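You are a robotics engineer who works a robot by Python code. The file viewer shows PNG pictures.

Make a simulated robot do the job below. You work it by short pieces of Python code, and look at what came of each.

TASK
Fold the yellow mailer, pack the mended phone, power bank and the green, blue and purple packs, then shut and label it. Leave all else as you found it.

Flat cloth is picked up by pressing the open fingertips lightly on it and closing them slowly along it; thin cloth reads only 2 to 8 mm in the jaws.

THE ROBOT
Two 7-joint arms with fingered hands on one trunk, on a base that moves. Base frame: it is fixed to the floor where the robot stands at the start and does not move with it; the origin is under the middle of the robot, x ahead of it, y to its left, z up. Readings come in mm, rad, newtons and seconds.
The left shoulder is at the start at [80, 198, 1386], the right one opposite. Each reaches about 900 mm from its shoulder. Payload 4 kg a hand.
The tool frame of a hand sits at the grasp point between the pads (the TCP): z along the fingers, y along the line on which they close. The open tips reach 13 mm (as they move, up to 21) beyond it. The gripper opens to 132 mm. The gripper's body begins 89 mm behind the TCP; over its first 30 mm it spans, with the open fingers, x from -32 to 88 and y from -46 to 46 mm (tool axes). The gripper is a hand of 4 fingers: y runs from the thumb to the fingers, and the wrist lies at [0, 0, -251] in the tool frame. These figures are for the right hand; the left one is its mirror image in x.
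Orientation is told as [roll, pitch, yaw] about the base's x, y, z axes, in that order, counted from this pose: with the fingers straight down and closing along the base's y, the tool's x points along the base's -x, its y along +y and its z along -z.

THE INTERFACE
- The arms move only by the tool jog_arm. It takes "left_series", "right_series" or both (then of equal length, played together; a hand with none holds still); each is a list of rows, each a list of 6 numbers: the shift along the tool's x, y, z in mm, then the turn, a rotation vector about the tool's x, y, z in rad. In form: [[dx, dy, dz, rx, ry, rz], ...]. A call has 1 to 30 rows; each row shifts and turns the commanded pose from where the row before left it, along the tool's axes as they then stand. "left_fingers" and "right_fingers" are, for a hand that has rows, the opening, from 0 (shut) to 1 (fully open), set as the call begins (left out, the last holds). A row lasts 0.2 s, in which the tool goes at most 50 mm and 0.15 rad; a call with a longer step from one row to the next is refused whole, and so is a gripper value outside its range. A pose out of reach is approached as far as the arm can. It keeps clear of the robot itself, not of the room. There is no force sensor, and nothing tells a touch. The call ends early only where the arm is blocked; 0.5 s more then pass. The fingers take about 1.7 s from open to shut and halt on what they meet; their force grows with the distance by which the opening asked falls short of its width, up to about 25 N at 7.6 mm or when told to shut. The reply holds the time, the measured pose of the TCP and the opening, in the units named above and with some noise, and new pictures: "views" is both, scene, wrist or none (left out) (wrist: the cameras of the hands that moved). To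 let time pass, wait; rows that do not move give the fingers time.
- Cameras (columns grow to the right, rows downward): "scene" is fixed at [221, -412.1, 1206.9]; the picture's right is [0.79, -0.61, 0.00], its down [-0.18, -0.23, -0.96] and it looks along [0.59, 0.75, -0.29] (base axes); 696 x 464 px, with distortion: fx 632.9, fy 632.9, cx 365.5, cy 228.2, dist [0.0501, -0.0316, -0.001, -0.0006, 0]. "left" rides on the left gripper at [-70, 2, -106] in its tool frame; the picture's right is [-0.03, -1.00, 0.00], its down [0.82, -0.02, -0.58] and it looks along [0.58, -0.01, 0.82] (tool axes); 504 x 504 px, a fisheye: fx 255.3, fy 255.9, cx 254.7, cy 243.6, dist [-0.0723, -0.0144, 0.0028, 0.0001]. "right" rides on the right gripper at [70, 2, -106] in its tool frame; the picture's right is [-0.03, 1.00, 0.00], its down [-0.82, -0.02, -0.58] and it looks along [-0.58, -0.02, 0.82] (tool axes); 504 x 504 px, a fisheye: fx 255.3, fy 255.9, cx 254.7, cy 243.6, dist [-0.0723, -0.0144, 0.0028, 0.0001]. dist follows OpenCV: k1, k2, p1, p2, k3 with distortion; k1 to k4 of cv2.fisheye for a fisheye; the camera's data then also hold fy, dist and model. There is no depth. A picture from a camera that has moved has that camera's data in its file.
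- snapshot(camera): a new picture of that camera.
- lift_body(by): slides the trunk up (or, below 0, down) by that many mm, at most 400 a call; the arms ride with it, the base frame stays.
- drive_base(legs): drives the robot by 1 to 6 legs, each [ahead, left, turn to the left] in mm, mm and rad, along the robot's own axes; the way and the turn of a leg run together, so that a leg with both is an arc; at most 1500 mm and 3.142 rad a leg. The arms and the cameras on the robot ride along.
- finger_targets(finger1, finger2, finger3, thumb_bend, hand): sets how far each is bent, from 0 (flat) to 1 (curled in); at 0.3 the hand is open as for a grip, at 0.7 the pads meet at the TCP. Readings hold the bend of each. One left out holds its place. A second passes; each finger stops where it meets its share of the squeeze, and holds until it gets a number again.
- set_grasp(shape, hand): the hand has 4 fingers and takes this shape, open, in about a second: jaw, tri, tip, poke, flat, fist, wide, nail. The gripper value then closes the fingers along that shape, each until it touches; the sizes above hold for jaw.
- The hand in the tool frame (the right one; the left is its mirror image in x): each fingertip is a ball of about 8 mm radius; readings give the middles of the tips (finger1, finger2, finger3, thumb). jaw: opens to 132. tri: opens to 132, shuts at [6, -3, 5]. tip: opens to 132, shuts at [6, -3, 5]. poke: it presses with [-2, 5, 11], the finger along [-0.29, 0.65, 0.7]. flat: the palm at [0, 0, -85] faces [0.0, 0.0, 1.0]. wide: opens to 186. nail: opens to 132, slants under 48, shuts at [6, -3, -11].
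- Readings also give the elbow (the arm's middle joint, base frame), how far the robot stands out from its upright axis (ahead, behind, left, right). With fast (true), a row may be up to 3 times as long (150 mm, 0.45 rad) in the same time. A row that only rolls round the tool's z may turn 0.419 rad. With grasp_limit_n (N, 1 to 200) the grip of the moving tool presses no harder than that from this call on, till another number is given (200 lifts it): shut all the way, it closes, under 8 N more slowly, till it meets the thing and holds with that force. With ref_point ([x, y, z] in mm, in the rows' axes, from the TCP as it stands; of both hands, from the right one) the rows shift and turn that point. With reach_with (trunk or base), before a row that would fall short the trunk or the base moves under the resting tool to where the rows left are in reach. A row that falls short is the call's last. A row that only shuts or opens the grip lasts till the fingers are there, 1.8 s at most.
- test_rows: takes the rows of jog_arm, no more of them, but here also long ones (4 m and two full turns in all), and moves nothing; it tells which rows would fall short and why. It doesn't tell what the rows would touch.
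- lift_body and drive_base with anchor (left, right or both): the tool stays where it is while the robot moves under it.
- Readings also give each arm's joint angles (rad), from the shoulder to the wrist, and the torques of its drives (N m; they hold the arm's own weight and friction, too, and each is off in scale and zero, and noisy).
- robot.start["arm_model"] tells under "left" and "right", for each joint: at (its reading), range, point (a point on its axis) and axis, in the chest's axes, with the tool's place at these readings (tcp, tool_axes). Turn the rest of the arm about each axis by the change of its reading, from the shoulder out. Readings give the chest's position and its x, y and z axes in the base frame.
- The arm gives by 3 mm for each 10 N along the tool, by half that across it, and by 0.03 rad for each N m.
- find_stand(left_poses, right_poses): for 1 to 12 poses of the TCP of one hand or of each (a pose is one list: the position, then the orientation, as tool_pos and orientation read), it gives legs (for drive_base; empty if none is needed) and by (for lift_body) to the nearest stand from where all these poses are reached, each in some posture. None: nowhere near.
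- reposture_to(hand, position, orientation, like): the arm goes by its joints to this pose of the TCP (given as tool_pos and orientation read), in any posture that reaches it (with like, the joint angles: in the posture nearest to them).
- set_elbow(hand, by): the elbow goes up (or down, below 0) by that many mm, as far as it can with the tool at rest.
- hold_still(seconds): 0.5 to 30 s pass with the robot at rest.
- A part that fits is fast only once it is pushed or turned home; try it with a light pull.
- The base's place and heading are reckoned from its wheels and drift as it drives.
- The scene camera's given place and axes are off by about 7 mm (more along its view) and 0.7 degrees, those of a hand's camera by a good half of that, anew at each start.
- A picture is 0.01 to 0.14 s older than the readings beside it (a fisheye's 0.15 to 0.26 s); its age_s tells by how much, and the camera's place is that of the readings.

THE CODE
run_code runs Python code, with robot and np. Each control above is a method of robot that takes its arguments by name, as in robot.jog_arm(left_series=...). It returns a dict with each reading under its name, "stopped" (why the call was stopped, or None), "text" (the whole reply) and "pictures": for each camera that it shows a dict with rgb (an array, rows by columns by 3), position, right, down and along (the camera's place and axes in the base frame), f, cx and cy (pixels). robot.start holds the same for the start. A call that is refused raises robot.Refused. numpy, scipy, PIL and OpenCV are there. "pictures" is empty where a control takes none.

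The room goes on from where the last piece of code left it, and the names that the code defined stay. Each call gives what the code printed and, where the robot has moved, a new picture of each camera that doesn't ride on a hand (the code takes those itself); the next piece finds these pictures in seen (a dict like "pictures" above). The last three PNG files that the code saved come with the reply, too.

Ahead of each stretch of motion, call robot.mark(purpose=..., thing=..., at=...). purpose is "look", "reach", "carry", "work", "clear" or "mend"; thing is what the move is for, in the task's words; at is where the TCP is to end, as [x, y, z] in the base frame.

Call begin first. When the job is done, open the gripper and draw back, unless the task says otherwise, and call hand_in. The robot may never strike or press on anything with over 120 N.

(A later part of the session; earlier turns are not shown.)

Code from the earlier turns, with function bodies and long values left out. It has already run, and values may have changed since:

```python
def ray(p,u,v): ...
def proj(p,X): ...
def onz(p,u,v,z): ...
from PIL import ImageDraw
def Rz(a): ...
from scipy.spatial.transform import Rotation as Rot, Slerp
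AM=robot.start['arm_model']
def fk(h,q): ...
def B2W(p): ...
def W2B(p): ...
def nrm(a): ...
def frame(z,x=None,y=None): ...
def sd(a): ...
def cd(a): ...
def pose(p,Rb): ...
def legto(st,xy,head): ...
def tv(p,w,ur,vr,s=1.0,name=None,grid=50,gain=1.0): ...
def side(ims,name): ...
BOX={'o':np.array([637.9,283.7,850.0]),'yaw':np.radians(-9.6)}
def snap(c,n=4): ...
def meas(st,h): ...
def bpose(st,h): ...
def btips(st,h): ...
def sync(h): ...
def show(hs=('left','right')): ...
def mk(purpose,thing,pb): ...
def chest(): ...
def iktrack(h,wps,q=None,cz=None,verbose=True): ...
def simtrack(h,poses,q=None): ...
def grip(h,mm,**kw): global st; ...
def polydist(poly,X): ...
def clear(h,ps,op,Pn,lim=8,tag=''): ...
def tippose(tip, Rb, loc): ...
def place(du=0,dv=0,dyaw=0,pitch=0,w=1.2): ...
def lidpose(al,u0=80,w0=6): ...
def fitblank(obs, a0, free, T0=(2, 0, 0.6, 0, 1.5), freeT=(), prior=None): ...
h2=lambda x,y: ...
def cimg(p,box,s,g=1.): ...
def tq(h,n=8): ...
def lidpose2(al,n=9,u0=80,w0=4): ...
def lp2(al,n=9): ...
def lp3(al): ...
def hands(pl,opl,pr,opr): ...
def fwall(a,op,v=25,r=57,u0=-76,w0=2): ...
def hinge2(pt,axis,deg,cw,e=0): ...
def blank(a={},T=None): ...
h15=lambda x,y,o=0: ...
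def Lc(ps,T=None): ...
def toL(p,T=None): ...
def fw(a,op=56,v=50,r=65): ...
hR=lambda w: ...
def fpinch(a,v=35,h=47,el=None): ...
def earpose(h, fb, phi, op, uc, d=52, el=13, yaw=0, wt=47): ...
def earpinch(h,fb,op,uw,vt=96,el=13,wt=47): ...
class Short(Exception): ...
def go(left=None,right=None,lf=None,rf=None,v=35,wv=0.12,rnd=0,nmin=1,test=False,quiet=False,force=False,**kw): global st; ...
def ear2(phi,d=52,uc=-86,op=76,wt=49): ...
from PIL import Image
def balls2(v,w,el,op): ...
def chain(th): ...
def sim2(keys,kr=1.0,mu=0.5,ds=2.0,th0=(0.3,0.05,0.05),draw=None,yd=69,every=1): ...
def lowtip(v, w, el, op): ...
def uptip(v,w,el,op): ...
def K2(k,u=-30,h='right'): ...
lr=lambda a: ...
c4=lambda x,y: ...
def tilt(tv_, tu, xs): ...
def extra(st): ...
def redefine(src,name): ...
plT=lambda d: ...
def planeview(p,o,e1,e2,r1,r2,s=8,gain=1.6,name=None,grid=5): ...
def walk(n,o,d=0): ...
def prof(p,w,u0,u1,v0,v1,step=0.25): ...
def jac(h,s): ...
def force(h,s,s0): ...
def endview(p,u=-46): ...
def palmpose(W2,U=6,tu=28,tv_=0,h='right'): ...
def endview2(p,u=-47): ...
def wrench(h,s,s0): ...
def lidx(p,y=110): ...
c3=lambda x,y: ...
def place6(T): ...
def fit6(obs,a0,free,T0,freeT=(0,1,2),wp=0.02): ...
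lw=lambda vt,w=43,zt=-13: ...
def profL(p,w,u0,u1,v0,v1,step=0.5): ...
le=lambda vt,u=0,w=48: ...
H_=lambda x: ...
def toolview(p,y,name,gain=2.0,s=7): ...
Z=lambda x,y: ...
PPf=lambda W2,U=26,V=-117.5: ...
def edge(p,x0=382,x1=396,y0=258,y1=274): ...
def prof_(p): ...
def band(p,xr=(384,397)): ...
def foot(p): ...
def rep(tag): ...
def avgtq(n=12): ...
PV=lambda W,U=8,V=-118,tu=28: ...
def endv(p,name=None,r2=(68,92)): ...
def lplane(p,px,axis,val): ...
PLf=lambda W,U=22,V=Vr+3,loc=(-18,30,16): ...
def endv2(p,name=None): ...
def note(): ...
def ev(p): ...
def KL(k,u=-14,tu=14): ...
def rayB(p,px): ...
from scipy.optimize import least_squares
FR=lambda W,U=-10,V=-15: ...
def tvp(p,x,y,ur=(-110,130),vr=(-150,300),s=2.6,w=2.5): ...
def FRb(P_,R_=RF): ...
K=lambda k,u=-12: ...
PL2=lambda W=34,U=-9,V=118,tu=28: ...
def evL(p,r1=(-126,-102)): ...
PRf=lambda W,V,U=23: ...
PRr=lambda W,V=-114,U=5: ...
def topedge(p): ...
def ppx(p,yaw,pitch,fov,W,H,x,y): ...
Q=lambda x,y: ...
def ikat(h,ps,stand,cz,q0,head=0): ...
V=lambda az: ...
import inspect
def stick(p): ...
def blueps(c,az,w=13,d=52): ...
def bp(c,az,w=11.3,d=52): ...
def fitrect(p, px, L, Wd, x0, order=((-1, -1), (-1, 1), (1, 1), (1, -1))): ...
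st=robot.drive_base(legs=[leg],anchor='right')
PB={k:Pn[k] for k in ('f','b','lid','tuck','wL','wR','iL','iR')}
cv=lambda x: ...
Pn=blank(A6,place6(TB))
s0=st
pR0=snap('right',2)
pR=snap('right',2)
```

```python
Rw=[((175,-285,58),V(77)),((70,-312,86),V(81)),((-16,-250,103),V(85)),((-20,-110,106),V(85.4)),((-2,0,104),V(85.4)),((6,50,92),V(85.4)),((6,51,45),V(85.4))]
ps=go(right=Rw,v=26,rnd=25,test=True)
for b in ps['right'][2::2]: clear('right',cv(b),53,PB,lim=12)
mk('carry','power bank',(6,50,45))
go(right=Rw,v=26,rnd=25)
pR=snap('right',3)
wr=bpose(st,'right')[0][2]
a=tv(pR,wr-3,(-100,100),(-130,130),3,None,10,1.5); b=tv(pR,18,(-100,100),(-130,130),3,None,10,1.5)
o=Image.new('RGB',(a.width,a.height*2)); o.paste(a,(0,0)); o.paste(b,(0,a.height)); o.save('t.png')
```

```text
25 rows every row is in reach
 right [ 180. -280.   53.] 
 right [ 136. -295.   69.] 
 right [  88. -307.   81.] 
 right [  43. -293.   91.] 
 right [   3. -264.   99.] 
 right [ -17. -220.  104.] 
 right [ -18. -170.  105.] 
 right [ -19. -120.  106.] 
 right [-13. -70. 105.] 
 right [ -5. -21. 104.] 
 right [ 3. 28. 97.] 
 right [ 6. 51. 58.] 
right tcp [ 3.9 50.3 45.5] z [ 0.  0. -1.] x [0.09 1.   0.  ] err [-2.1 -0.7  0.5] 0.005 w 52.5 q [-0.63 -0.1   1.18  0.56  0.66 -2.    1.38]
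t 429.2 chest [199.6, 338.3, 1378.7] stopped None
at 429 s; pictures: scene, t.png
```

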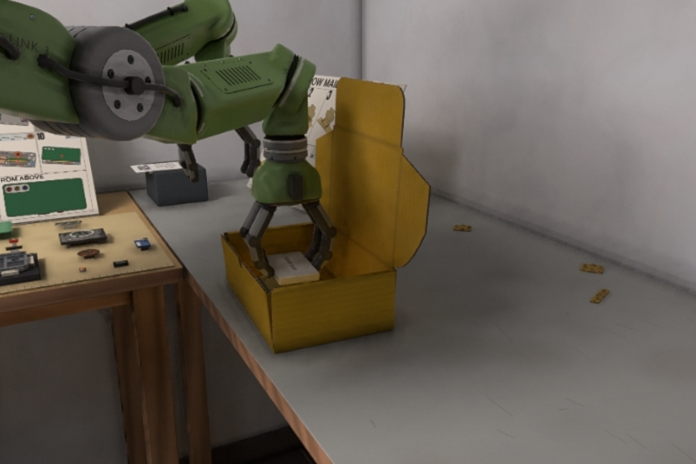

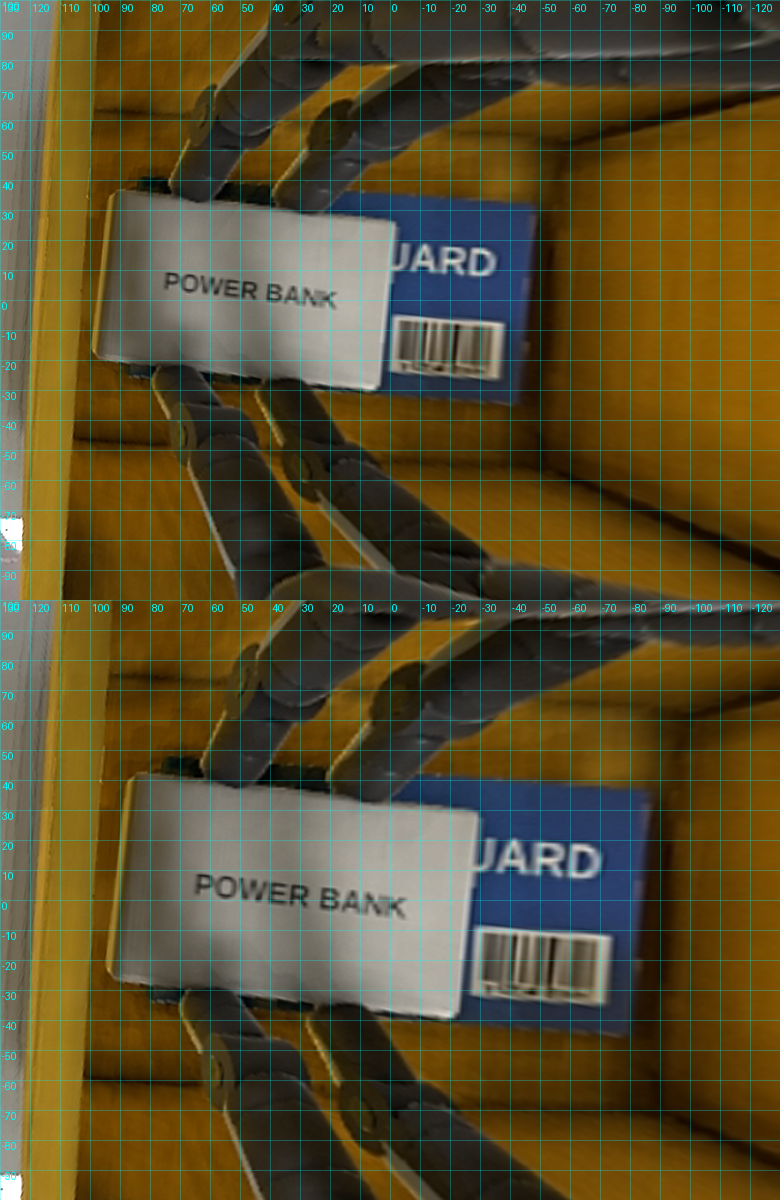

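```python
mk('carry','power bank',(6,49,31))
go(right=[((7.5,49.5,31),V(85.4))],v=6)
mk('clear','power bank',(6,49,31))
grip('right',68,grasp_limit_n=200)
pR=snap('right',2)
a=tv(pR,28,(-100,100),(-130,130),3,'t.png',10,1.5)
# rebuild the right camera of t=389 and put the two table legs on the floor
def recam(p,s,h,ps):
    p0,R0=meas(s,h); p1,R1=pose(*ps); q=dict(p); M=R1@R0.T
    q['position']=p1+M@(p['position']-p0)
    for k in ('right','down','along'): q[k]=M@p[k]
    return q
Rb=frame((0.01,0,-1),x=(-1,-0.01,-0.01))
pq=recam(pR,st,'right',((-115.5,-538.4,25),Rb))
for px in [(1285,171),(1289,181),(1339,236),(1340,245)]:
    uu=((px[0]-690+.5)*504/690-.5,(px[1]+.5)*504/690-.5); print(px,W2B(onz(pq,*uu,0)).round())
for c in [(-450+230,-10+228),(-450+230,-10-228)]: print(c,(proj(pq,B2W([c[0],c[1],240-850]))[0]*690/504+[690,0]).round())
print(W2B([*st['robot x, y, heading'][:2],0]))
```

```text
right tcp [ 6.7 47.9 32.4] z [ 0.  0. -1.] x [0.09 1.   0.  ] err [-0.8 -1.6  1.4] 0.006 w 52.5 q [-0.63 -0.09  1.14  0.56  0.64 -1.96  1.35]
t 430.1 chest [199.4, 338.9, 1379.6] stopped None
right width 66.7 None
(1285, 171) [-173.  315. -850.]
(1289, 181) [-141.  342. -850.]
(1339, 236) [   3.  753. -850.]
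(1340, 245) [  43.  779. -850.]
(-220, 218) [1310.  168.]
(-220, -238) [1176.  122.]
[-446.36  -19.11 -850.  ]
at 432 s; pictures: scene, t.png
```

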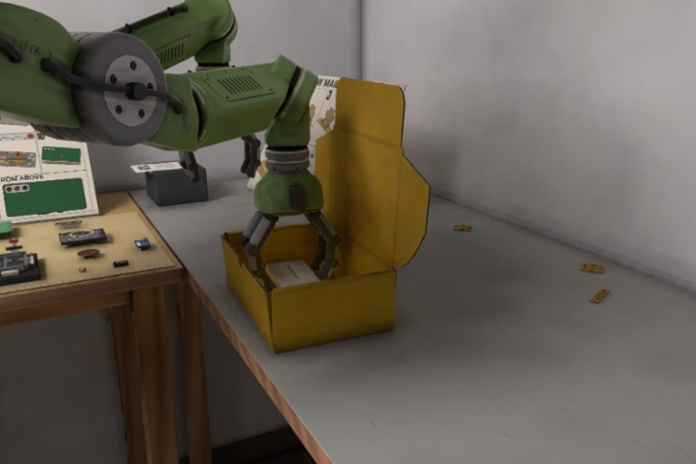

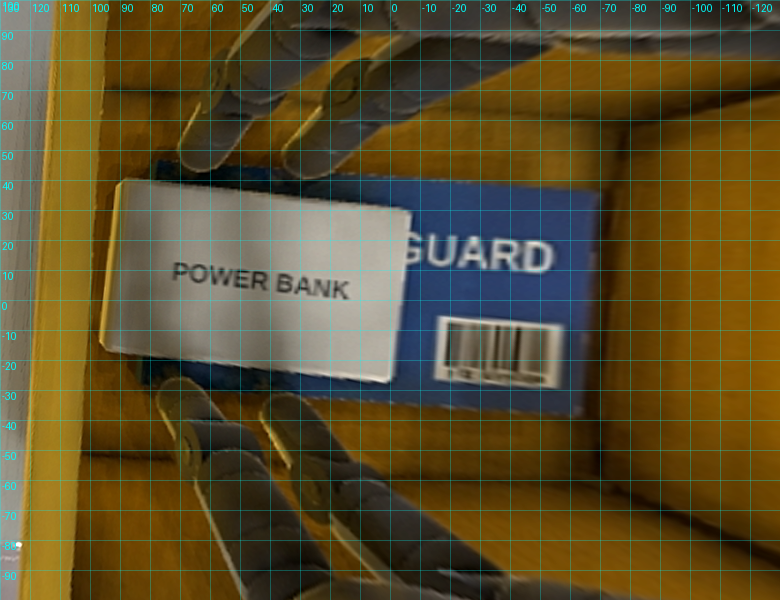

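```python
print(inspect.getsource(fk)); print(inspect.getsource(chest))
for h in ('left',):
    print(np.round(AM[h]['range'],2).tolist()); print(np.round(AM[h]['point']).tolist()); print(np.round(AM[h]['axis'],2).tolist()); print(AM[h]['at'])
pS=snap('scene',4)
ch,hd=chest(); q=np.array(st['right_joint angles']); J=(Rz(hd)@fk('right',q)[2].T).T+ch
print(np.array([W2B(j) for j in J]).round())
im=Image.fromarray(pS['rgb']).crop((0,0,460,300)).resize((1380,900),Image.BICUBIC); d=ImageDraw.Draw(im)
P2=(proj(pS,J)+.5)*3
d.line([tuple(x) for x in P2[2:]],fill='red',width=2)
for i,x in enumerate(P2): d.text(tuple(x),str(i),fill='white')
for dz in (-40,40):
    P3=(proj(pS,J[3:6]+[0,0,dz])+.5)*3; d.line([tuple(x) for x in P3],fill='cyan')
P4=(proj(pS,np.array([B2W(x) for x in [(343,290,264),(294,708,264)]]))+.5)*3; d.line([tuple(x) for x in P4],fill='magenta')
im.save('s.png')
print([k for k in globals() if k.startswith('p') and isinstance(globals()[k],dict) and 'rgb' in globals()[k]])
```

```text
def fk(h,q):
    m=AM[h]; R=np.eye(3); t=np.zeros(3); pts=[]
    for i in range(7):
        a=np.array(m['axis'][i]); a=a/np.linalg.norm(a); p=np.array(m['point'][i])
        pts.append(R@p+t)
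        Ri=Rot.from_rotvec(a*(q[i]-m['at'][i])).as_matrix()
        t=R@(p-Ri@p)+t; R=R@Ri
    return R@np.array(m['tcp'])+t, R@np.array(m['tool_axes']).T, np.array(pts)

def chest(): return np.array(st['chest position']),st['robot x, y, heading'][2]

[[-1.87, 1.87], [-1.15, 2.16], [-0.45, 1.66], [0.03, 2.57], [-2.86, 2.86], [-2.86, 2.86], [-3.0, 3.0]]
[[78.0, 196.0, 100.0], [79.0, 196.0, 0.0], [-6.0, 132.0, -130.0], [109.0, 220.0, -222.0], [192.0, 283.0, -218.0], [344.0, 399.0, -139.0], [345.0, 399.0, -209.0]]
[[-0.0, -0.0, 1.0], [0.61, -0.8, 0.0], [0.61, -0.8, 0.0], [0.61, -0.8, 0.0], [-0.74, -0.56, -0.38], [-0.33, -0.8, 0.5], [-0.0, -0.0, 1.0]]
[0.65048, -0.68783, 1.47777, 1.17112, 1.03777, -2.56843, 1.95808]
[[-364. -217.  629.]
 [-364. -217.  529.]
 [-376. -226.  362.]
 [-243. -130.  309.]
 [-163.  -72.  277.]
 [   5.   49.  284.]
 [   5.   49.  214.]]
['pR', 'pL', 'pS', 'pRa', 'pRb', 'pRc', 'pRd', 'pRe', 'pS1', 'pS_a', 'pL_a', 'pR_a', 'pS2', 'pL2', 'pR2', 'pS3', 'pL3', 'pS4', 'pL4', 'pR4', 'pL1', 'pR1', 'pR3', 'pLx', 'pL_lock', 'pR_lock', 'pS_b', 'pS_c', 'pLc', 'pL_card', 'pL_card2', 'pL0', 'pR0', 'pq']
at 432 s; pictures: s.png
```

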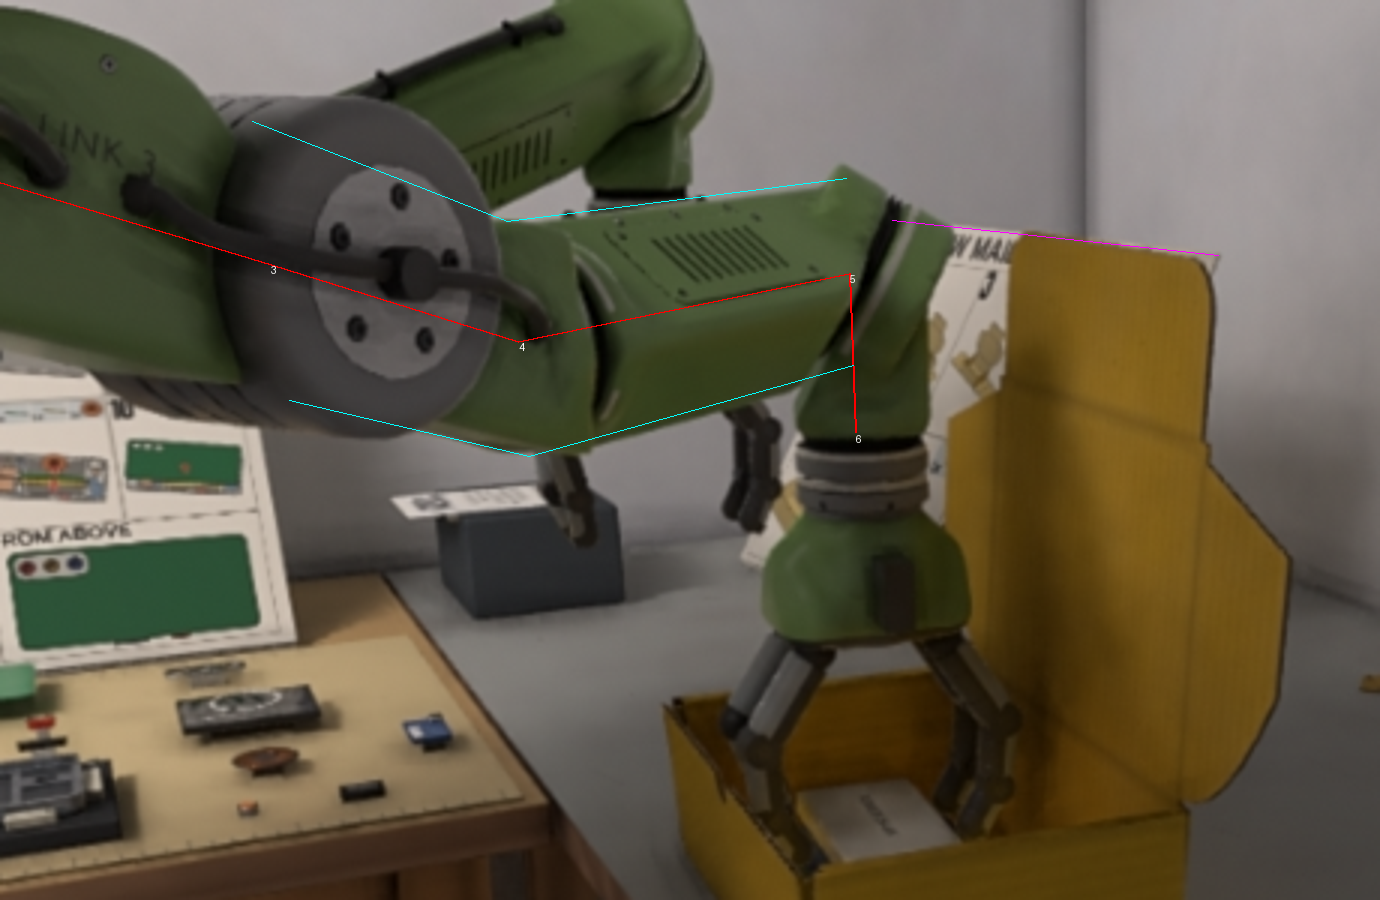

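```python
names=[k for k in globals() if k.startswith('p') and isinstance(globals()[k],dict) and 'rgb' in globals()[k] and k!='pq']
tiles=[]
for k in names:
    p=globals()[k]; X=B2W([450,655,10]); d=X-p['position']; ang=np.degrees(np.arccos(d@p['along']/np.linalg.norm(d)))
    uv=proj(p,X)[0]; H,Wd=p['rgb'].shape[:2]
    if ang<62 and 20<uv[0]<Wd-20 and 20<uv[1]<H-20:
        r=p['rgb'][int(uv[1])-20:int(uv[1])+20,int(uv[0])-20:int(uv[0])+20].astype(int)
        m=((r[...,0]>r[...,1]+12)&(r[...,2]>r[...,1]+20)).sum()
        print(k,W2B(p['position']).round(),uv.round(),m)
        if m>3:
            im=Image.fromarray(p['rgb']).crop((int(uv[0])-30,int(uv[1])-30,int(uv[0])+30,int(uv[1])+30)).resize((420,420),Image.BICUBIC); ImageDraw.Draw(im).text((5,5),k); tiles.append(im)
if tiles: side(tiles[:3],'t.png')
```

```text
pL [ -5. -74. 123.] [124. 418.] 0
pS [-301. -752.  357.] [365. 175.] 0
pRa [ -91. -141.  114.] [468. 295.] 0
pRb [ -92. -138.  115.] [467. 296.] 0
pRc [ -93. -139.  113.] [467. 296.] 0
pRd [ -93. -138.  117.] [467. 295.] 0
pRe [ -91. -139.  128.] [468. 302.] 0
pS1 [-301. -752.  357.] [365. 175.] 0
pS_a [-301. -752.  357.] [365. 175.] 0
pS2 [-301. -752.  357.] [365. 175.] 0
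pR2 [ -84. -119.   61.] [471. 258.] 0
pS3 [-301. -752.  357.] [365. 175.] 0
pS4 [-301. -752.  357.] [365. 175.] 0
pR4 [ -84. -121.   60.] [470. 267.] 0
pR1 [ -80. -123.   64.] [472. 251.] 0
pR3 [ -79. -124.   57.] [472. 252.] 0
pLx [-30. -67. 204.] [477. 349.] 0
pL_lock [-30. -67. 204.] [477. 349.] 0
pR_lock [-102. -125.   97.] [471. 295.] 0
pS_b [-301. -752.  357.] [365. 175.] 0
pS_c [-301. -752.  357.] [365. 175.] 0
pLc [-117.  128.  102.] [450. 300.] 0
pL_card [ 92. 395. 226.] [ 39. 272.] 0
pL0 [ 80. 380. 120.] [ 23. 324.] 0
at 432 s; pictures: none, as the robot has not moved
```

```python
CE=np.array([(343,290,264),(294,708,264)],float)
def segdist(a,b,c,d,n=60):
    A=a+(b-a)*np.linspace(0,1,n)[:,None]; Cc=c+(d-c)*np.linspace(0,1,200)[:,None]
    D=np.linalg.norm(A[:,None]-Cc[None],axis=2); i,j=np.unravel_index(D.argmin(),D.shape); return D.min()*(1 if A[i,2]>Cc[j,2] or D.min()>60 else -1)
def cardclear(Jb):
    return min(segdist(Jb[4],Jb[5],*CE)-43,segdist(Jb[3],Jb[4],*CE)-46,segdist(Jb[3],Jb[3],*CE)-70)
def ikj3(h,ps,stand,cz,j3,q0,head=0):
    ch=B2W([stand[0],stand[1],0]); ch[2]=cz; hd=BOX['yaw']+np.radians(head)
    p,R=pose(*ps); Rc=Rz(hd); pc=Rc.T@(p-ch); RR=Rc.T@R; lo,hi=np.array(AM[h]['range']).T
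    def f(q):
        a,B,_=fk(h,q); return np.r_[(a-pc),200*Rot.from_matrix(B@RR.T).as_rotvec(),30*(q[2]-j3),0.1*(q-q0)]
    s=least_squares(f,np.clip(q0,lo+.01,hi-.01),bounds=(lo,hi)); J=(Rc@fk(h,s.x)[2].T).T+ch
    return s.x,np.linalg.norm(f(s.x)[:3]),np.array([W2B(j) for j in J])
q0=np.array([0.75,0.9,0.1,0.35,0.45,-1.55,0.0])
for S in [(-62,40),(-52,58)]:
  for cz in (1340,1360,1380,1400,1420):
    out=[]
    for j3 in (0.4,0.1,-0.15,-0.44):
        q,e,Jb=ikj3('left',((440,655,13),V(92)),S,cz,j3,q0); out.append(f'j3={q[2]:.2f} j4={q[3]:.2f} e={e:.0f} c={cardclear(Jb):.0f}')
    print(S,cz,round(np.linalg.norm(Jb[5]-Jb[1])),' | '.join(out))
```

```text
(-62, 40) 1340 637 j3=0.34 j4=0.05 e=1 c=-1 | j3=0.10 j4=0.45 e=0 c=-25 | j3=-0.15 j4=0.65 e=0 c=-32 | j3=-0.44 j4=0.76 e=0 c=-29
(-62, 40) 1360 644 j3=0.27 j4=0.09 e=3 c=4 | j3=0.09 j4=0.18 e=0 c=4 | j3=-0.15 j4=0.48 e=0 c=-12 | j3=-0.44 j4=0.53 e=0 c=-4
(-62, 40) 1380 646 j3=0.20 j4=0.13 e=5 c=8 | j3=0.03 j4=0.21 e=3 c=8 | j3=-0.16 j4=0.30 e=2 c=8 | j3=-0.39 j4=0.42 e=3 c=8
(-62, 40) 1400 646 j3=0.13 j4=0.16 e=8 c=11 | j3=-0.02 j4=0.23 e=7 c=11 | j3=-0.17 j4=0.31 e=6 c=12 | j3=-0.35 j4=0.40 e=6 c=11
(-62, 40) 1420 646 j3=0.08 j4=0.19 e=12 c=14 | j3=-0.06 j4=0.25 e=11 c=14 | j3=-0.18 j4=0.31 e=10 c=14 | j3=-0.33 j4=0.39 e=10 c=14
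(-52, 58) 1340 618 j3=0.40 j4=0.43 e=0 c=-34 | j3=0.10 j4=0.73 e=0 c=-73 | j3=-0.15 j4=0.90 e=0 c=-74 | j3=-0.44 j4=1.02 e=0 c=-73
(-52, 58) 1360 626 j3=0.40 j4=0.29 e=0 c=-16 | j3=0.10 j4=0.64 e=0 c=-35 | j3=-0.15 j4=0.81 e=0 c=-39 | j3=-0.44 j4=0.93 e=0 c=-37
(-52, 58) 1380 634 j3=0.37 j4=0.04 e=1 c=10 | j3=0.10 j4=0.51 e=0 c=-18 | j3=-0.15 j4=0.70 e=0 c=-24 | j3=-0.44 j4=0.81 e=0 c=-21
(-52, 58) 1400 643 j3=0.28 j4=0.09 e=3 c=14 | j3=0.10 j4=0.23 e=0 c=10 | j3=-0.15 j4=0.53 e=0 c=-4 | j3=-0.44 j4=0.60 e=0 c=1
(-52, 58) 1420 646 j3=0.20 j4=0.13 e=5 c=17 | j3=0.03 j4=0.21 e=3 c=18 | j3=-0.16 j4=0.30 e=2 c=18 | j3=-0.39 j4=0.42 e=3 c=18
at 432 s; pictures: none, as the robot has not moved
```

```python
def armballs(h,q,stand,cz,head=0):
    ch=B2W([stand[0],stand[1],0]); ch[2]=cz; hd=BOX['yaw']+np.radians(head)
    Jb=np.array([W2B(j) for j in (Rz(hd)@fk(h,q)[2].T).T+ch]); d=Jb[5]-Jb[1]; n=nrm(np.array([-d[1],d[0],0.]))
    X=[];r=[];nm=[]
    for i,rad,name in ((1,70,'shoulder'),(2,68,'knee'),(3,60,'elbow')):
        for s in (-35,0,35): X.append(Jb[i]+n*s); r.append(rad); nm.append(name)
    for a,b,rad,name in ((1,2,58,'l2'),(2,3,55,'l3'),(3,4,46,'l4'),(4,5,43,'fore')):
        for t in np.linspace(0,1,12): X.append(Jb[a]+(Jb[b]-Jb[a])*t); r.append(rad); nm.append(name)
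    return np.array(X),np.array(r),nm,Jb
CARD=np.array([(201,283,0),(150,697,0),(294,708,264),(343,290,264)],float)
def armclear(h,q,stand,cz,polys):
    X,r,nm,Jb=armballs(h,q,stand,cz); out=[]
    for k,poly in polys.items():
        d=polydist(poly,X)-r; i=d.argmin()
        if d[i]<70: out.append(f'{k}:{nm[i]}:{d[i]:.0f}')
    return ' '.join(out)
Lw=[((10,430,220),V(90)),((49,571,315),V(92))]
Rw=[((6,49,104),V(85.4)),((-22,-110,110),V(86)),((-15,-300,104),V(88)),((-60,-500,95),V(90)),((-150,-600,85),V(92))]
ps=go(left=Lw,right=Rw,v=40,rnd=25,test=True)
for b in ps['right'][1::3]: clear('right',cv(b),68,PB,lim=12)
simtrack('right',ps['right'][::3]); simtrack('left',ps['left'][::4])
ql=iktrack('left',Lw,verbose=False); qr=iktrack('right',Rw,verbose=False)
OB={'lid':Pn['lid'],'tuck':Pn['tuck'],'wL':Pn['wL'],'wR':Pn['wR'],'card':CARD}
for S in [(-300,10),(-200,30),(-110,50),(-52,55)]:
    for cz in (1380,1420): print(S,cz,'L',armclear('left',ql,S,cz,OB),'| R',armclear('right',qr,S,cz,OB))
```

```text
20 rows every row is in reach
 right [ 7. 49. 51.] 
 right [ -7. -25. 107.] 
 right [ -21. -143.  109.] 
 right [ -16. -262.  105.] 
 right [ -33. -379.  100.] 
 right [ -61. -494.   95.] 
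 right [-137. -585.   86.] 
[ 8. 50. 31.] [-0.62 -0.08  1.12  0.55  0.64 -1.95  1.34] 0.0 knee [  68. -206. -167.] elb [ 201. -110. -220.]
[ -0.  14. 105.] [-0.57 -0.26  1.43  0.6   0.78 -2.2   1.42] 0.0 knee [  42. -222. -162.] elb [ 184. -131. -195.]
[ -20. -103.  110.] [-0.32 -0.63  1.56  0.89  0.83 -2.29  1.22] 0.0 knee [ -15. -230. -136.] elb [ 133. -180. -207.]
[ -18. -222.  106.] [ 0.01 -0.68  1.51  1.01  0.86 -2.33  0.89] 0.0 knee [ -27. -197. -130.] elb [ 121. -199. -217.]
[ -24. -340.  102.] [ 0.35 -0.58  1.42  1.01  0.87 -2.35  0.55] 0.0 knee [  -7. -167. -141.] elb [ 133. -218. -225.]
[ -50. -456.   97.] [ 0.65 -0.38  1.29  0.95  0.88 -2.35  0.23] 0.0 knee [  29. -160. -156.] elb [ 151. -254. -231.]
[-110. -556.   89.] [ 0.93 -0.22  1.15  0.91  0.86 -2.33 -0.09] 0.0 knee [  57. -169. -164.] elb [ 151. -294. -235.]
[ -8. 340. 125.] [ 0.43 -0.43  1.4   0.93  0.94 -2.44  0.48] 0.0 knee [  16.  168. -153.] elb [ 160.  234. -217.]
[ -0. 378. 166.] [ 0.51 -0.31  1.47  0.79  1.03 -2.55  0.5 ] 0.0 knee [  34.  172. -160.] elb [ 182.  254. -192.]
[  9. 423. 212.] [ 0.58 -0.12  1.52  0.59  1.11 -2.65  0.52] 0.0 knee [  62.  186. -166.] elb [ 206.  280. -159.]
[ 22. 473. 249.] [ 0.66  0.16  1.42  0.43  1.15 -2.71  0.51] 0.0 knee [ 100.  213. -165.] elb [ 233.  315. -127.]
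[ 36. 525. 284.] [ 0.72  0.47  1.22  0.32  1.16 -2.71  0.47] 0.0 knee [ 136.  247. -149.] elb [259. 353. -93.]
[ 49. 571. 315.] [ 0.76  0.77  0.95  0.28  1.13 -2.68  0.41] 0.0 knee [ 163.  277. -120.] elb [279. 388. -59.]
(-300, 10) 1380 L  | R 
(-300, 10) 1420 L  | R 
(-200, 30) 1380 L  | R 
(-200, 30) 1420 L  | R 
(-110, 50) 1380 L  | R tuck:knee:43 wR:elbow:55
(-110, 50) 1420 L  | R 
(-52, 55) 1380 L  | R tuck:knee:6 wR:elbow:64
(-52, 55) 1420 L  | R tuck:knee:44
at 432 s; pictures: scene
```

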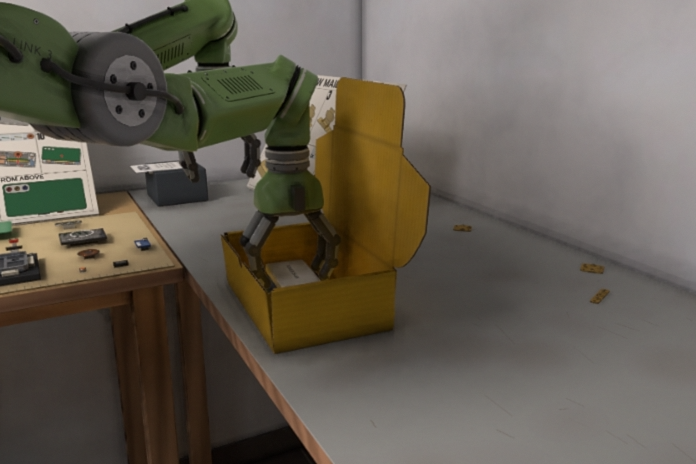

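```python
Lw=[((10,430,205),V(90)),((49,571,287),V(92))]
Rw=[((6,49,104),V(85.4)),((-22,-110,110),V(86)),((-15,-300,104),V(88)),((-60,-500,88),V(90)),((-145,-610,66),V(92))]
mk('reach','purple pack and green pack',(49,571,287))
go(left=Lw,right=Rw,v=40,rnd=25,lf=100,rf=80)
st=robot.lift_body(by=31); sync('left'); sync('right'); show()
pL=snap('left',3); pR=snap('right',2)
side([Image.fromarray(p['rgb']).resize((690,690)) for p in (pL,pR)],'h.png')
```

```text
left tcp [ 50.5 570.  286.9] z [ 0. -0. -1.] x [-0.03  1.   -0.  ] err [ 1.5 -1.  -0.1] 0.003 w 99.2 q [ 0.77  0.72  0.98  0.26  1.03 -2.56  0.3 ]
right tcp [-144.3 -611.4   65.1] z [-0.  0. -1.] x [-0.03  1.    0.  ] err [ 0.7 -1.4 -0.9] 0.006 w 78.3 q [ 1.06 -0.08  1.03  0.82  0.79 -2.22 -0.31]
t 437.1 chest [197.4, 336.9, 1378.6] stopped None
left tcp [ 49.9 569.9 299.8] z [ 0. -0. -1.] x [-0.03  1.   -0.  ] err [0. 0. 0.] 0.0 w 99.2 q [ 0.77  0.74  1.    0.23  1.05 -2.58  0.32]
right tcp [-145.2 -612.3   77.7] z [-0.  0. -1.] x [-0.03  1.    0.  ] err [0. 0. 0.] 0.0 w 78.3 q [ 1.06 -0.09  1.06  0.82  0.81 -2.25 -0.28]
t 438.7 chest [197.5, 336.9, 1378.6] stopped None
at 439 s; pictures: scene, h.png
```

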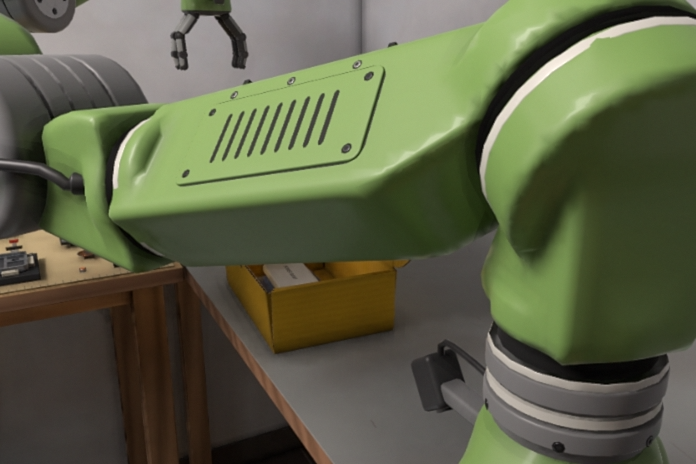

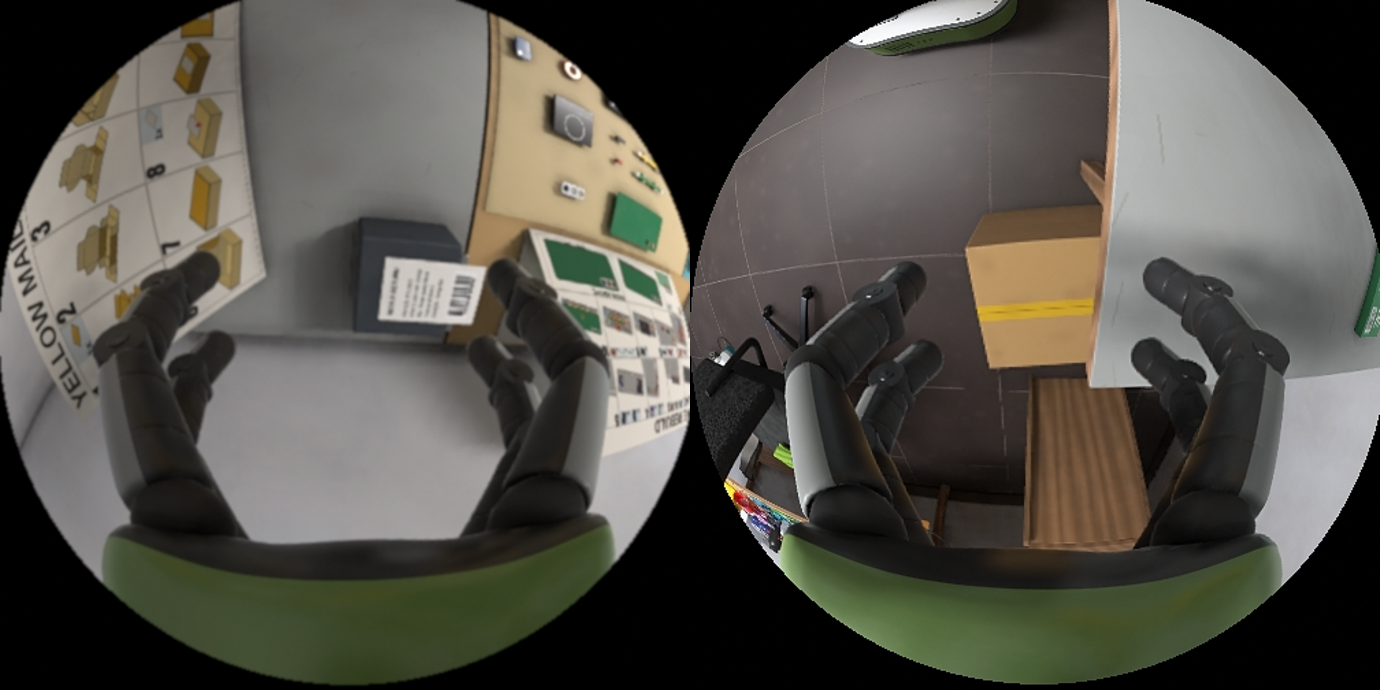

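```python
print(st['text'])
pL_lab=pL
a=tv(pL,70,(-130,80),(580,780),4,'t.png',10,1.2)
```

```text
time: 438.7
left_tool_pos: [782.1, 837.3, 1149.8]
left_orientation: [0.0, -0.001, -1.706]
left_gripper_width: 99.2
left_shape: jaw
left_bend: [0.4, 0.4, 0.4, 0.41]
left_fingertips: [[-17.8, 58.4, 5.4], [18.1, 57.2, 4.7], [17.6, -58.0, 4.8], [-18.0, -58.2, 6.1]]
left_joint angles: [0.768, 0.74, 0.998, 0.229, 1.047, -2.578, 0.316]
left_joint torques: [0.8, 20.03, 13.21, 5.65, -0.05, -0.05, -0.02]
left_elbow: [533.7, 675.1, 1317.8]
right_tool_pos: [392.6, -295.8, 927.7]
right_orientation: [-0.004, 0.002, -1.707]
right_gripper_width: 78.3
right_shape: jaw
right_bend: [0.46, 0.46, 0.46, 0.47]
right_fingertips: [[17.9, 47.9, 5.1], [-18.1, 47.9, 4.4], [-17.8, -47.1, 5.4], [16.8, -48.2, 4.7]]
right_joint angles: [1.059, -0.086, 1.061, 0.819, 0.81, -2.255, -0.284]
right_joint torques: [-0.89, 12.8, 11.18, 7.62, -0.08, -0.17, 0.11]
right_elbow: [288.6, -7.3, 1145.1]
right hand out of reach, approached as far as the arm can: row 1
trunk travel left (down, up): [-788.0, 52.0]
robot x, y, heading: [194.6, 339.3, -0.169]
stands out: [567.0, 275.0, 648.0, 645.0]
chest position: [197.5, 336.9, 1378.6]
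chest axes: [[0.9853, -0.1709, -0.002], [0.1709, 0.9853, -0.0003], [0.0021, -0.0001, 1.0]]
at 439 s; pictures: t.png
```

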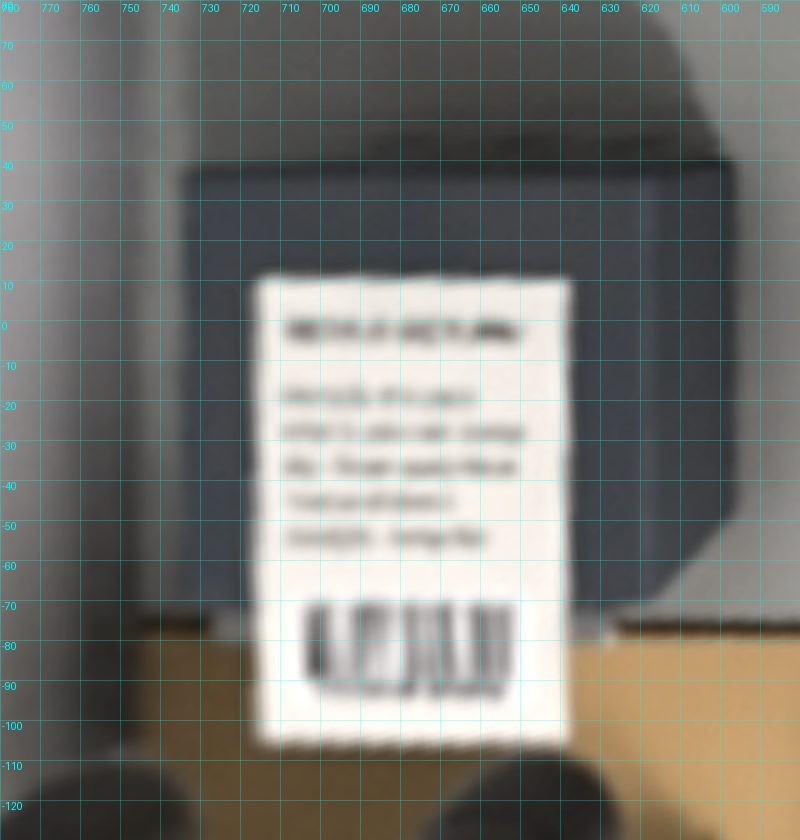

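```python
mk('reach','purple pack',(50,570,330))
st=robot.lift_body(by=30); sync('left'); sync('right'); show()
print([l for l in st['text'].split('\n') if not l.startswith(('left_','right_'))])
```

```text
left tcp [ 49.7 570.5 328. ] z [ 0. -0. -1.] x [-0.03  1.   -0.  ] err [0. 0. 0.] 0.0 w 99.2 q [ 0.77  0.74  1.    0.23  1.05 -2.58  0.32]
right tcp [-144.7 -610.8  108.6] z [-0.  0. -1.] x [-0.03  1.    0.  ] err [0. 0. 0.] 0.0 w 78.3 q [ 1.06 -0.09  1.07  0.81  0.81 -2.25 -0.29]
t 439.8 chest [199.1, 338.0, 1408.3] stopped None
['time: 439.8', 'trunk travel left (down, up): [-818.0, 22.0]', 'robot x, y, heading: [194.5, 339.3, -0.169]', 'stands out: [567.0, 275.0, 648.0, 644.0]', 'chest position: [199.1, 338.0, 1408.3]', 'chest axes: [[0.9853, -0.1709, -0.0021], [0.1709, 0.9853, -0.0003], [0.0021, -0.0001, 1.0]]']
at 440 s; pictures: scene
```

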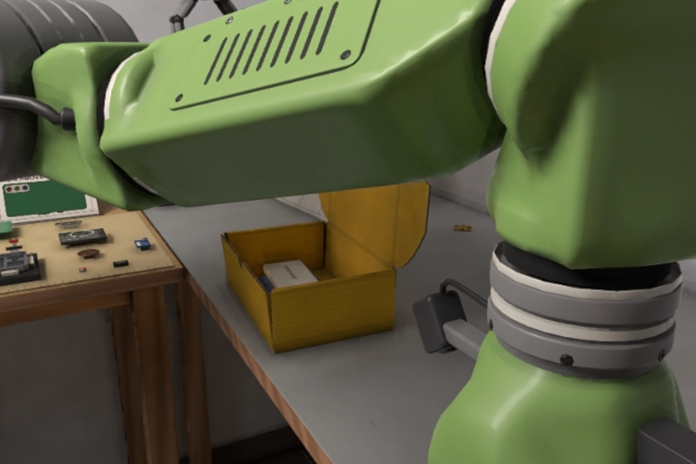

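```python
mk('reach','purple pack and green pack',(376,634,328))
leg=legto(st,B2W([-122,45,0])[:2],BOX['yaw']); print(leg)
st=robot.drive_base(legs=[leg]); print(st['stopped'],st['robot x, y, heading'],W2B([*st['robot x, y, heading'][:2],0]))
print([l for l in st['text'].split('\n') if not l.startswith(('left_','right_'))])
st=robot.hold_still(seconds=0.5)
sync('left'); sync('right'); show()
pS=snap('scene',4); pL=snap('left',4); pR=snap('right',3)
side([Image.fromarray(p['rgb']).resize((690,690)) for p in (pL,pR)],'h.png')
a=tv(pL,10,(300,530),(540,790),3.5,'t.png',10,1.6)
```

```text
[324.4164901787181, 64.3588461876094, 0.0014483918085443914]
stopped in leg 1: the robot was blocked (the scanner: something stands in the base's way); the commanded pose is now the measured one [442.0, 346.9, -0.166] [-203.7    29.64 -850.  ]
['time: 446.4', 'trunk travel left (down, up): [-817.0, 23.0]', 'robot x, y, heading: [442.0, 346.9, -0.166]', 'stands out: [567.0, 275.0, 648.0, 645.0]', 'chest position: [447.8, 344.3, 1408.0]', 'chest axes: [[0.9861, -0.1662, -0.002], [0.1662, 0.9861, -0.0003], [0.002, -0.0001, 1.0]]', "stopped in leg 1: the robot was blocked (the scanner: something stands in the base's way); the commanded pose is now the measured one"]
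left tcp [291.3 620.9 330.6] z [ 0. -0. -1.] x [-0.04  1.   -0.  ] err [0. 0. 0.] 0.0 w 99.2 q [ 0.77  0.74  1.    0.23  1.05 -2.58  0.32]
right tcp [ 101.  -562.5  106.7] z [-0. -0. -1.] x [-0.04  1.    0.  ] err [0. 0. 0.] 0.0 w 78.3 q [ 1.06 -0.09  1.07  0.81  0.81 -2.25 -0.29]
t 446.9 chest [447.9, 344.3, 1408.0] stopped None
at 447 s; pictures: scene, h.png, t.png
```

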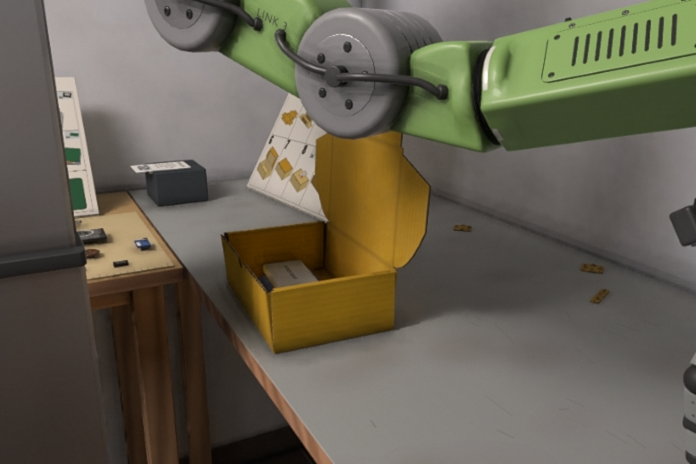

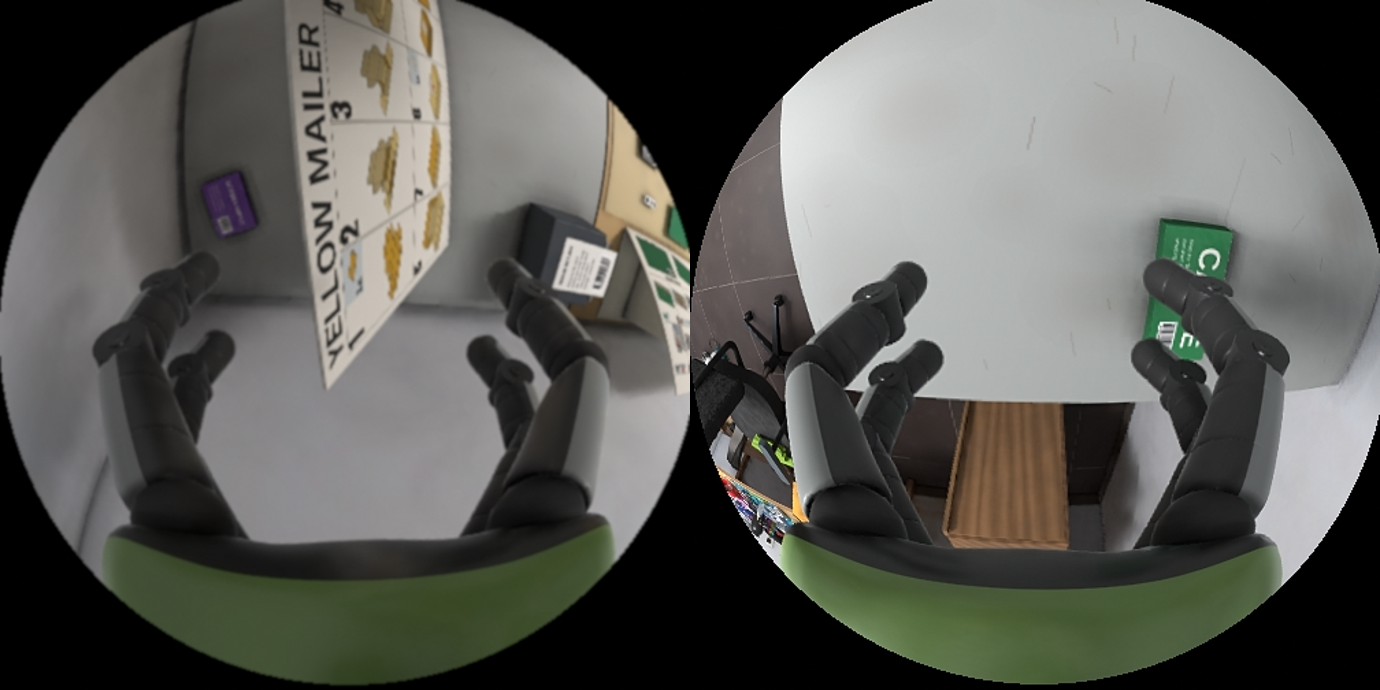

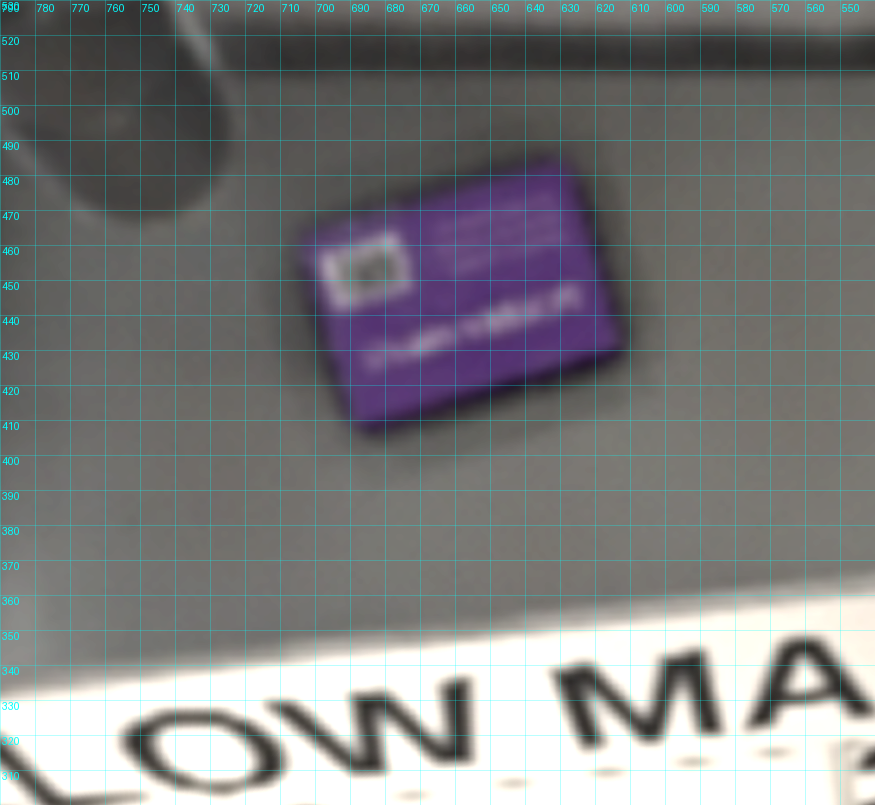

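```python
pL_pur=pL
def rpy(Rw):
    R0=np.diag([-1.,1,-1]); return Rot.from_matrix(Rw@R0.T).as_euler('xyz')
print(rpy(meas(st,'left')[1]),st['left_orientation'])
def fs(ps,h='left'):
    p,R=pose(*ps); r=robot.find_stand(**{h+'_poses':[[*map(float,p),*map(float,rpy(R))]]})
    legs=r.get('legs'); 
    if legs is None: print(r['text'][:300]); return r
    x,y,hd=st['robot x, y, heading']
    for a,l,t in legs:
        if abs(t)>1e-4: Vm=np.array([[np.sin(t),-(1-np.cos(t))],[1-np.cos(t),np.sin(t)]])/t
        else: Vm=np.eye(2)
        d=Rz(hd)[:2,:2]@Vm@[a,l]; x+=d[0]; y+=d[1]; hd+=t
    print(np.round(ps[0]),'->',W2B([x,y,0])[:2].round(),round(np.degrees(hd-BOX['yaw']),1),'by',r.get('by'),legs); return r
def TZ(t,azd,az):   # fingers tilted by t toward azimuth azd
    return Rot.from_rotvec(np.radians(t)*np.array([sd(azd),-cd(azd),0])).as_matrix()@V(az)
print(TZ(15,45,105)[:,2])
for t in (0,5,10,15,25):
    r=fs(((447,658,14),TZ(t,45,105)))
print(r['text'])
for p in [(447,400,14),(447,100,14),(480,0,14),(480,-200,14),(350,658,14),(400,658,14)]:
    r=fs((p,V(105)))
```

```text
[ 0.  -0.  -1.7] [0.0, -0.001, -1.7]
[ 0.18  0.18 -0.97]
legs: None
by: None
legs: None
by: None
legs: None
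by: None
legs: None
by: None
[447 658  14] -> [-204.   30.] 0.1 by -300.0 []
legs: []
by: -300.0
[447 400  14] -> [-129.  -45.] -14.9 by -300.0 [[75.0, -75.0, 0.0], [0.0, 0.0, -0.262]]
[447 100  14] -> [-129.  -45.] 0.1 by -200.0 [[75.0, -75.0, 0.0]]
[480   0  14] -> [-129.  -45.] -14.9 by -200.0 [[75.0, -75.0, 0.0], [0.0, 0.0, -0.262]]
[ 480 -200   14] -> [-128. -195.] -14.9 by -200.0 [[75.0, -225.0, 0.0], [0.0, 0.0, -0.262]]
legs: None
by: None
legs: None
by: None
at 447 s; pictures: scene
```

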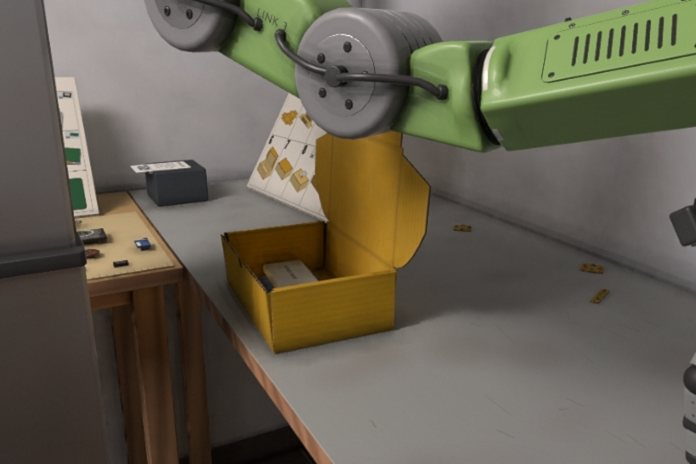

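```python
S0=W2B([*st['robot x, y, heading'][:2],0])[:2]; print(S0, W2B(st['chest position']))
g=pS['rgb'].astype(float).mean(2)
for row,col in ((40,49),(120,59),(230,73),(258,86),(300,90),(400,101),(455,106)):
    d=ray(pS,col,row); o=W2B(pS['position']); db=Rz(-BOX['yaw'])@d
    for vv in (S0[1]-135,S0[1]-100):
        X=o+db*(vv-o[1])/db[1]; print(row,col,'v',round(vv),'x from axis',round(X[0]-S0[0]),'w',round(X[2]),end=' | ')
    print()
im=Image.fromarray(pS['rgb']).crop((0,0,232,464)).resize((464,928),Image.BICUBIC); d=ImageDraw.Draw(im)
for row,col in ((40,49),(120,59),(230,73),(258,86),(300,90),(400,101),(455,106)): d.ellipse([col*2-1,row*2-1,col*2+3,row*2+3],fill='red')
ch,hd=chest(); q=np.array(st['right_joint angles']); J=(Rz(hd)@fk('right',q)[2].T).T+ch
im2=Image.fromarray(pS['rgb']).crop((130,0,696,200)).resize((1415,500),Image.BICUBIC); d=ImageDraw.Draw(im2)
for dz,c in ((0,'red'),(-43,'cyan')):
    P3=(proj(pS,J[2:6]+[0,0,dz])+.5-[130,0])*2.5; d.line([tuple(x) for x in P3],fill=c)
im.save('s.png'); im2.save('s2.png')
# card top edge from the left camera
a=tv(pL,264,(270,370),(520,740),4,'t.png',10,1.2)
```

```text
[-203.7    29.64] [-197.45   28.07  558.  ]
40 49 v -105 x from axis -65 w 349 | 40 49 v -70 x from axis -64 w 348 | 
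120 59 v -105 x from axis -67 w 279 | 120 59 v -70 x from axis -65 w 275 | 
230 73 v -105 x from axis -68 w 175 | 230 73 v -70 x from axis -67 w 165 | 
258 86 v -105 x from axis -60 w 145 | 258 86 v -70 x from axis -58 w 134 | 
300 90 v -105 x from axis -62 w 101 | 300 90 v -70 x from axis -60 w 87 | 
400 101 v -105 x from axis -64 w -12 | 400 101 v -70 x from axis -62 w -32 | 
455 106 v -105 x from axis -66 w -78 | 455 106 v -70 x from axis -64 w -102 |
at 447 s; pictures: s.png, s2.png, t.png
```

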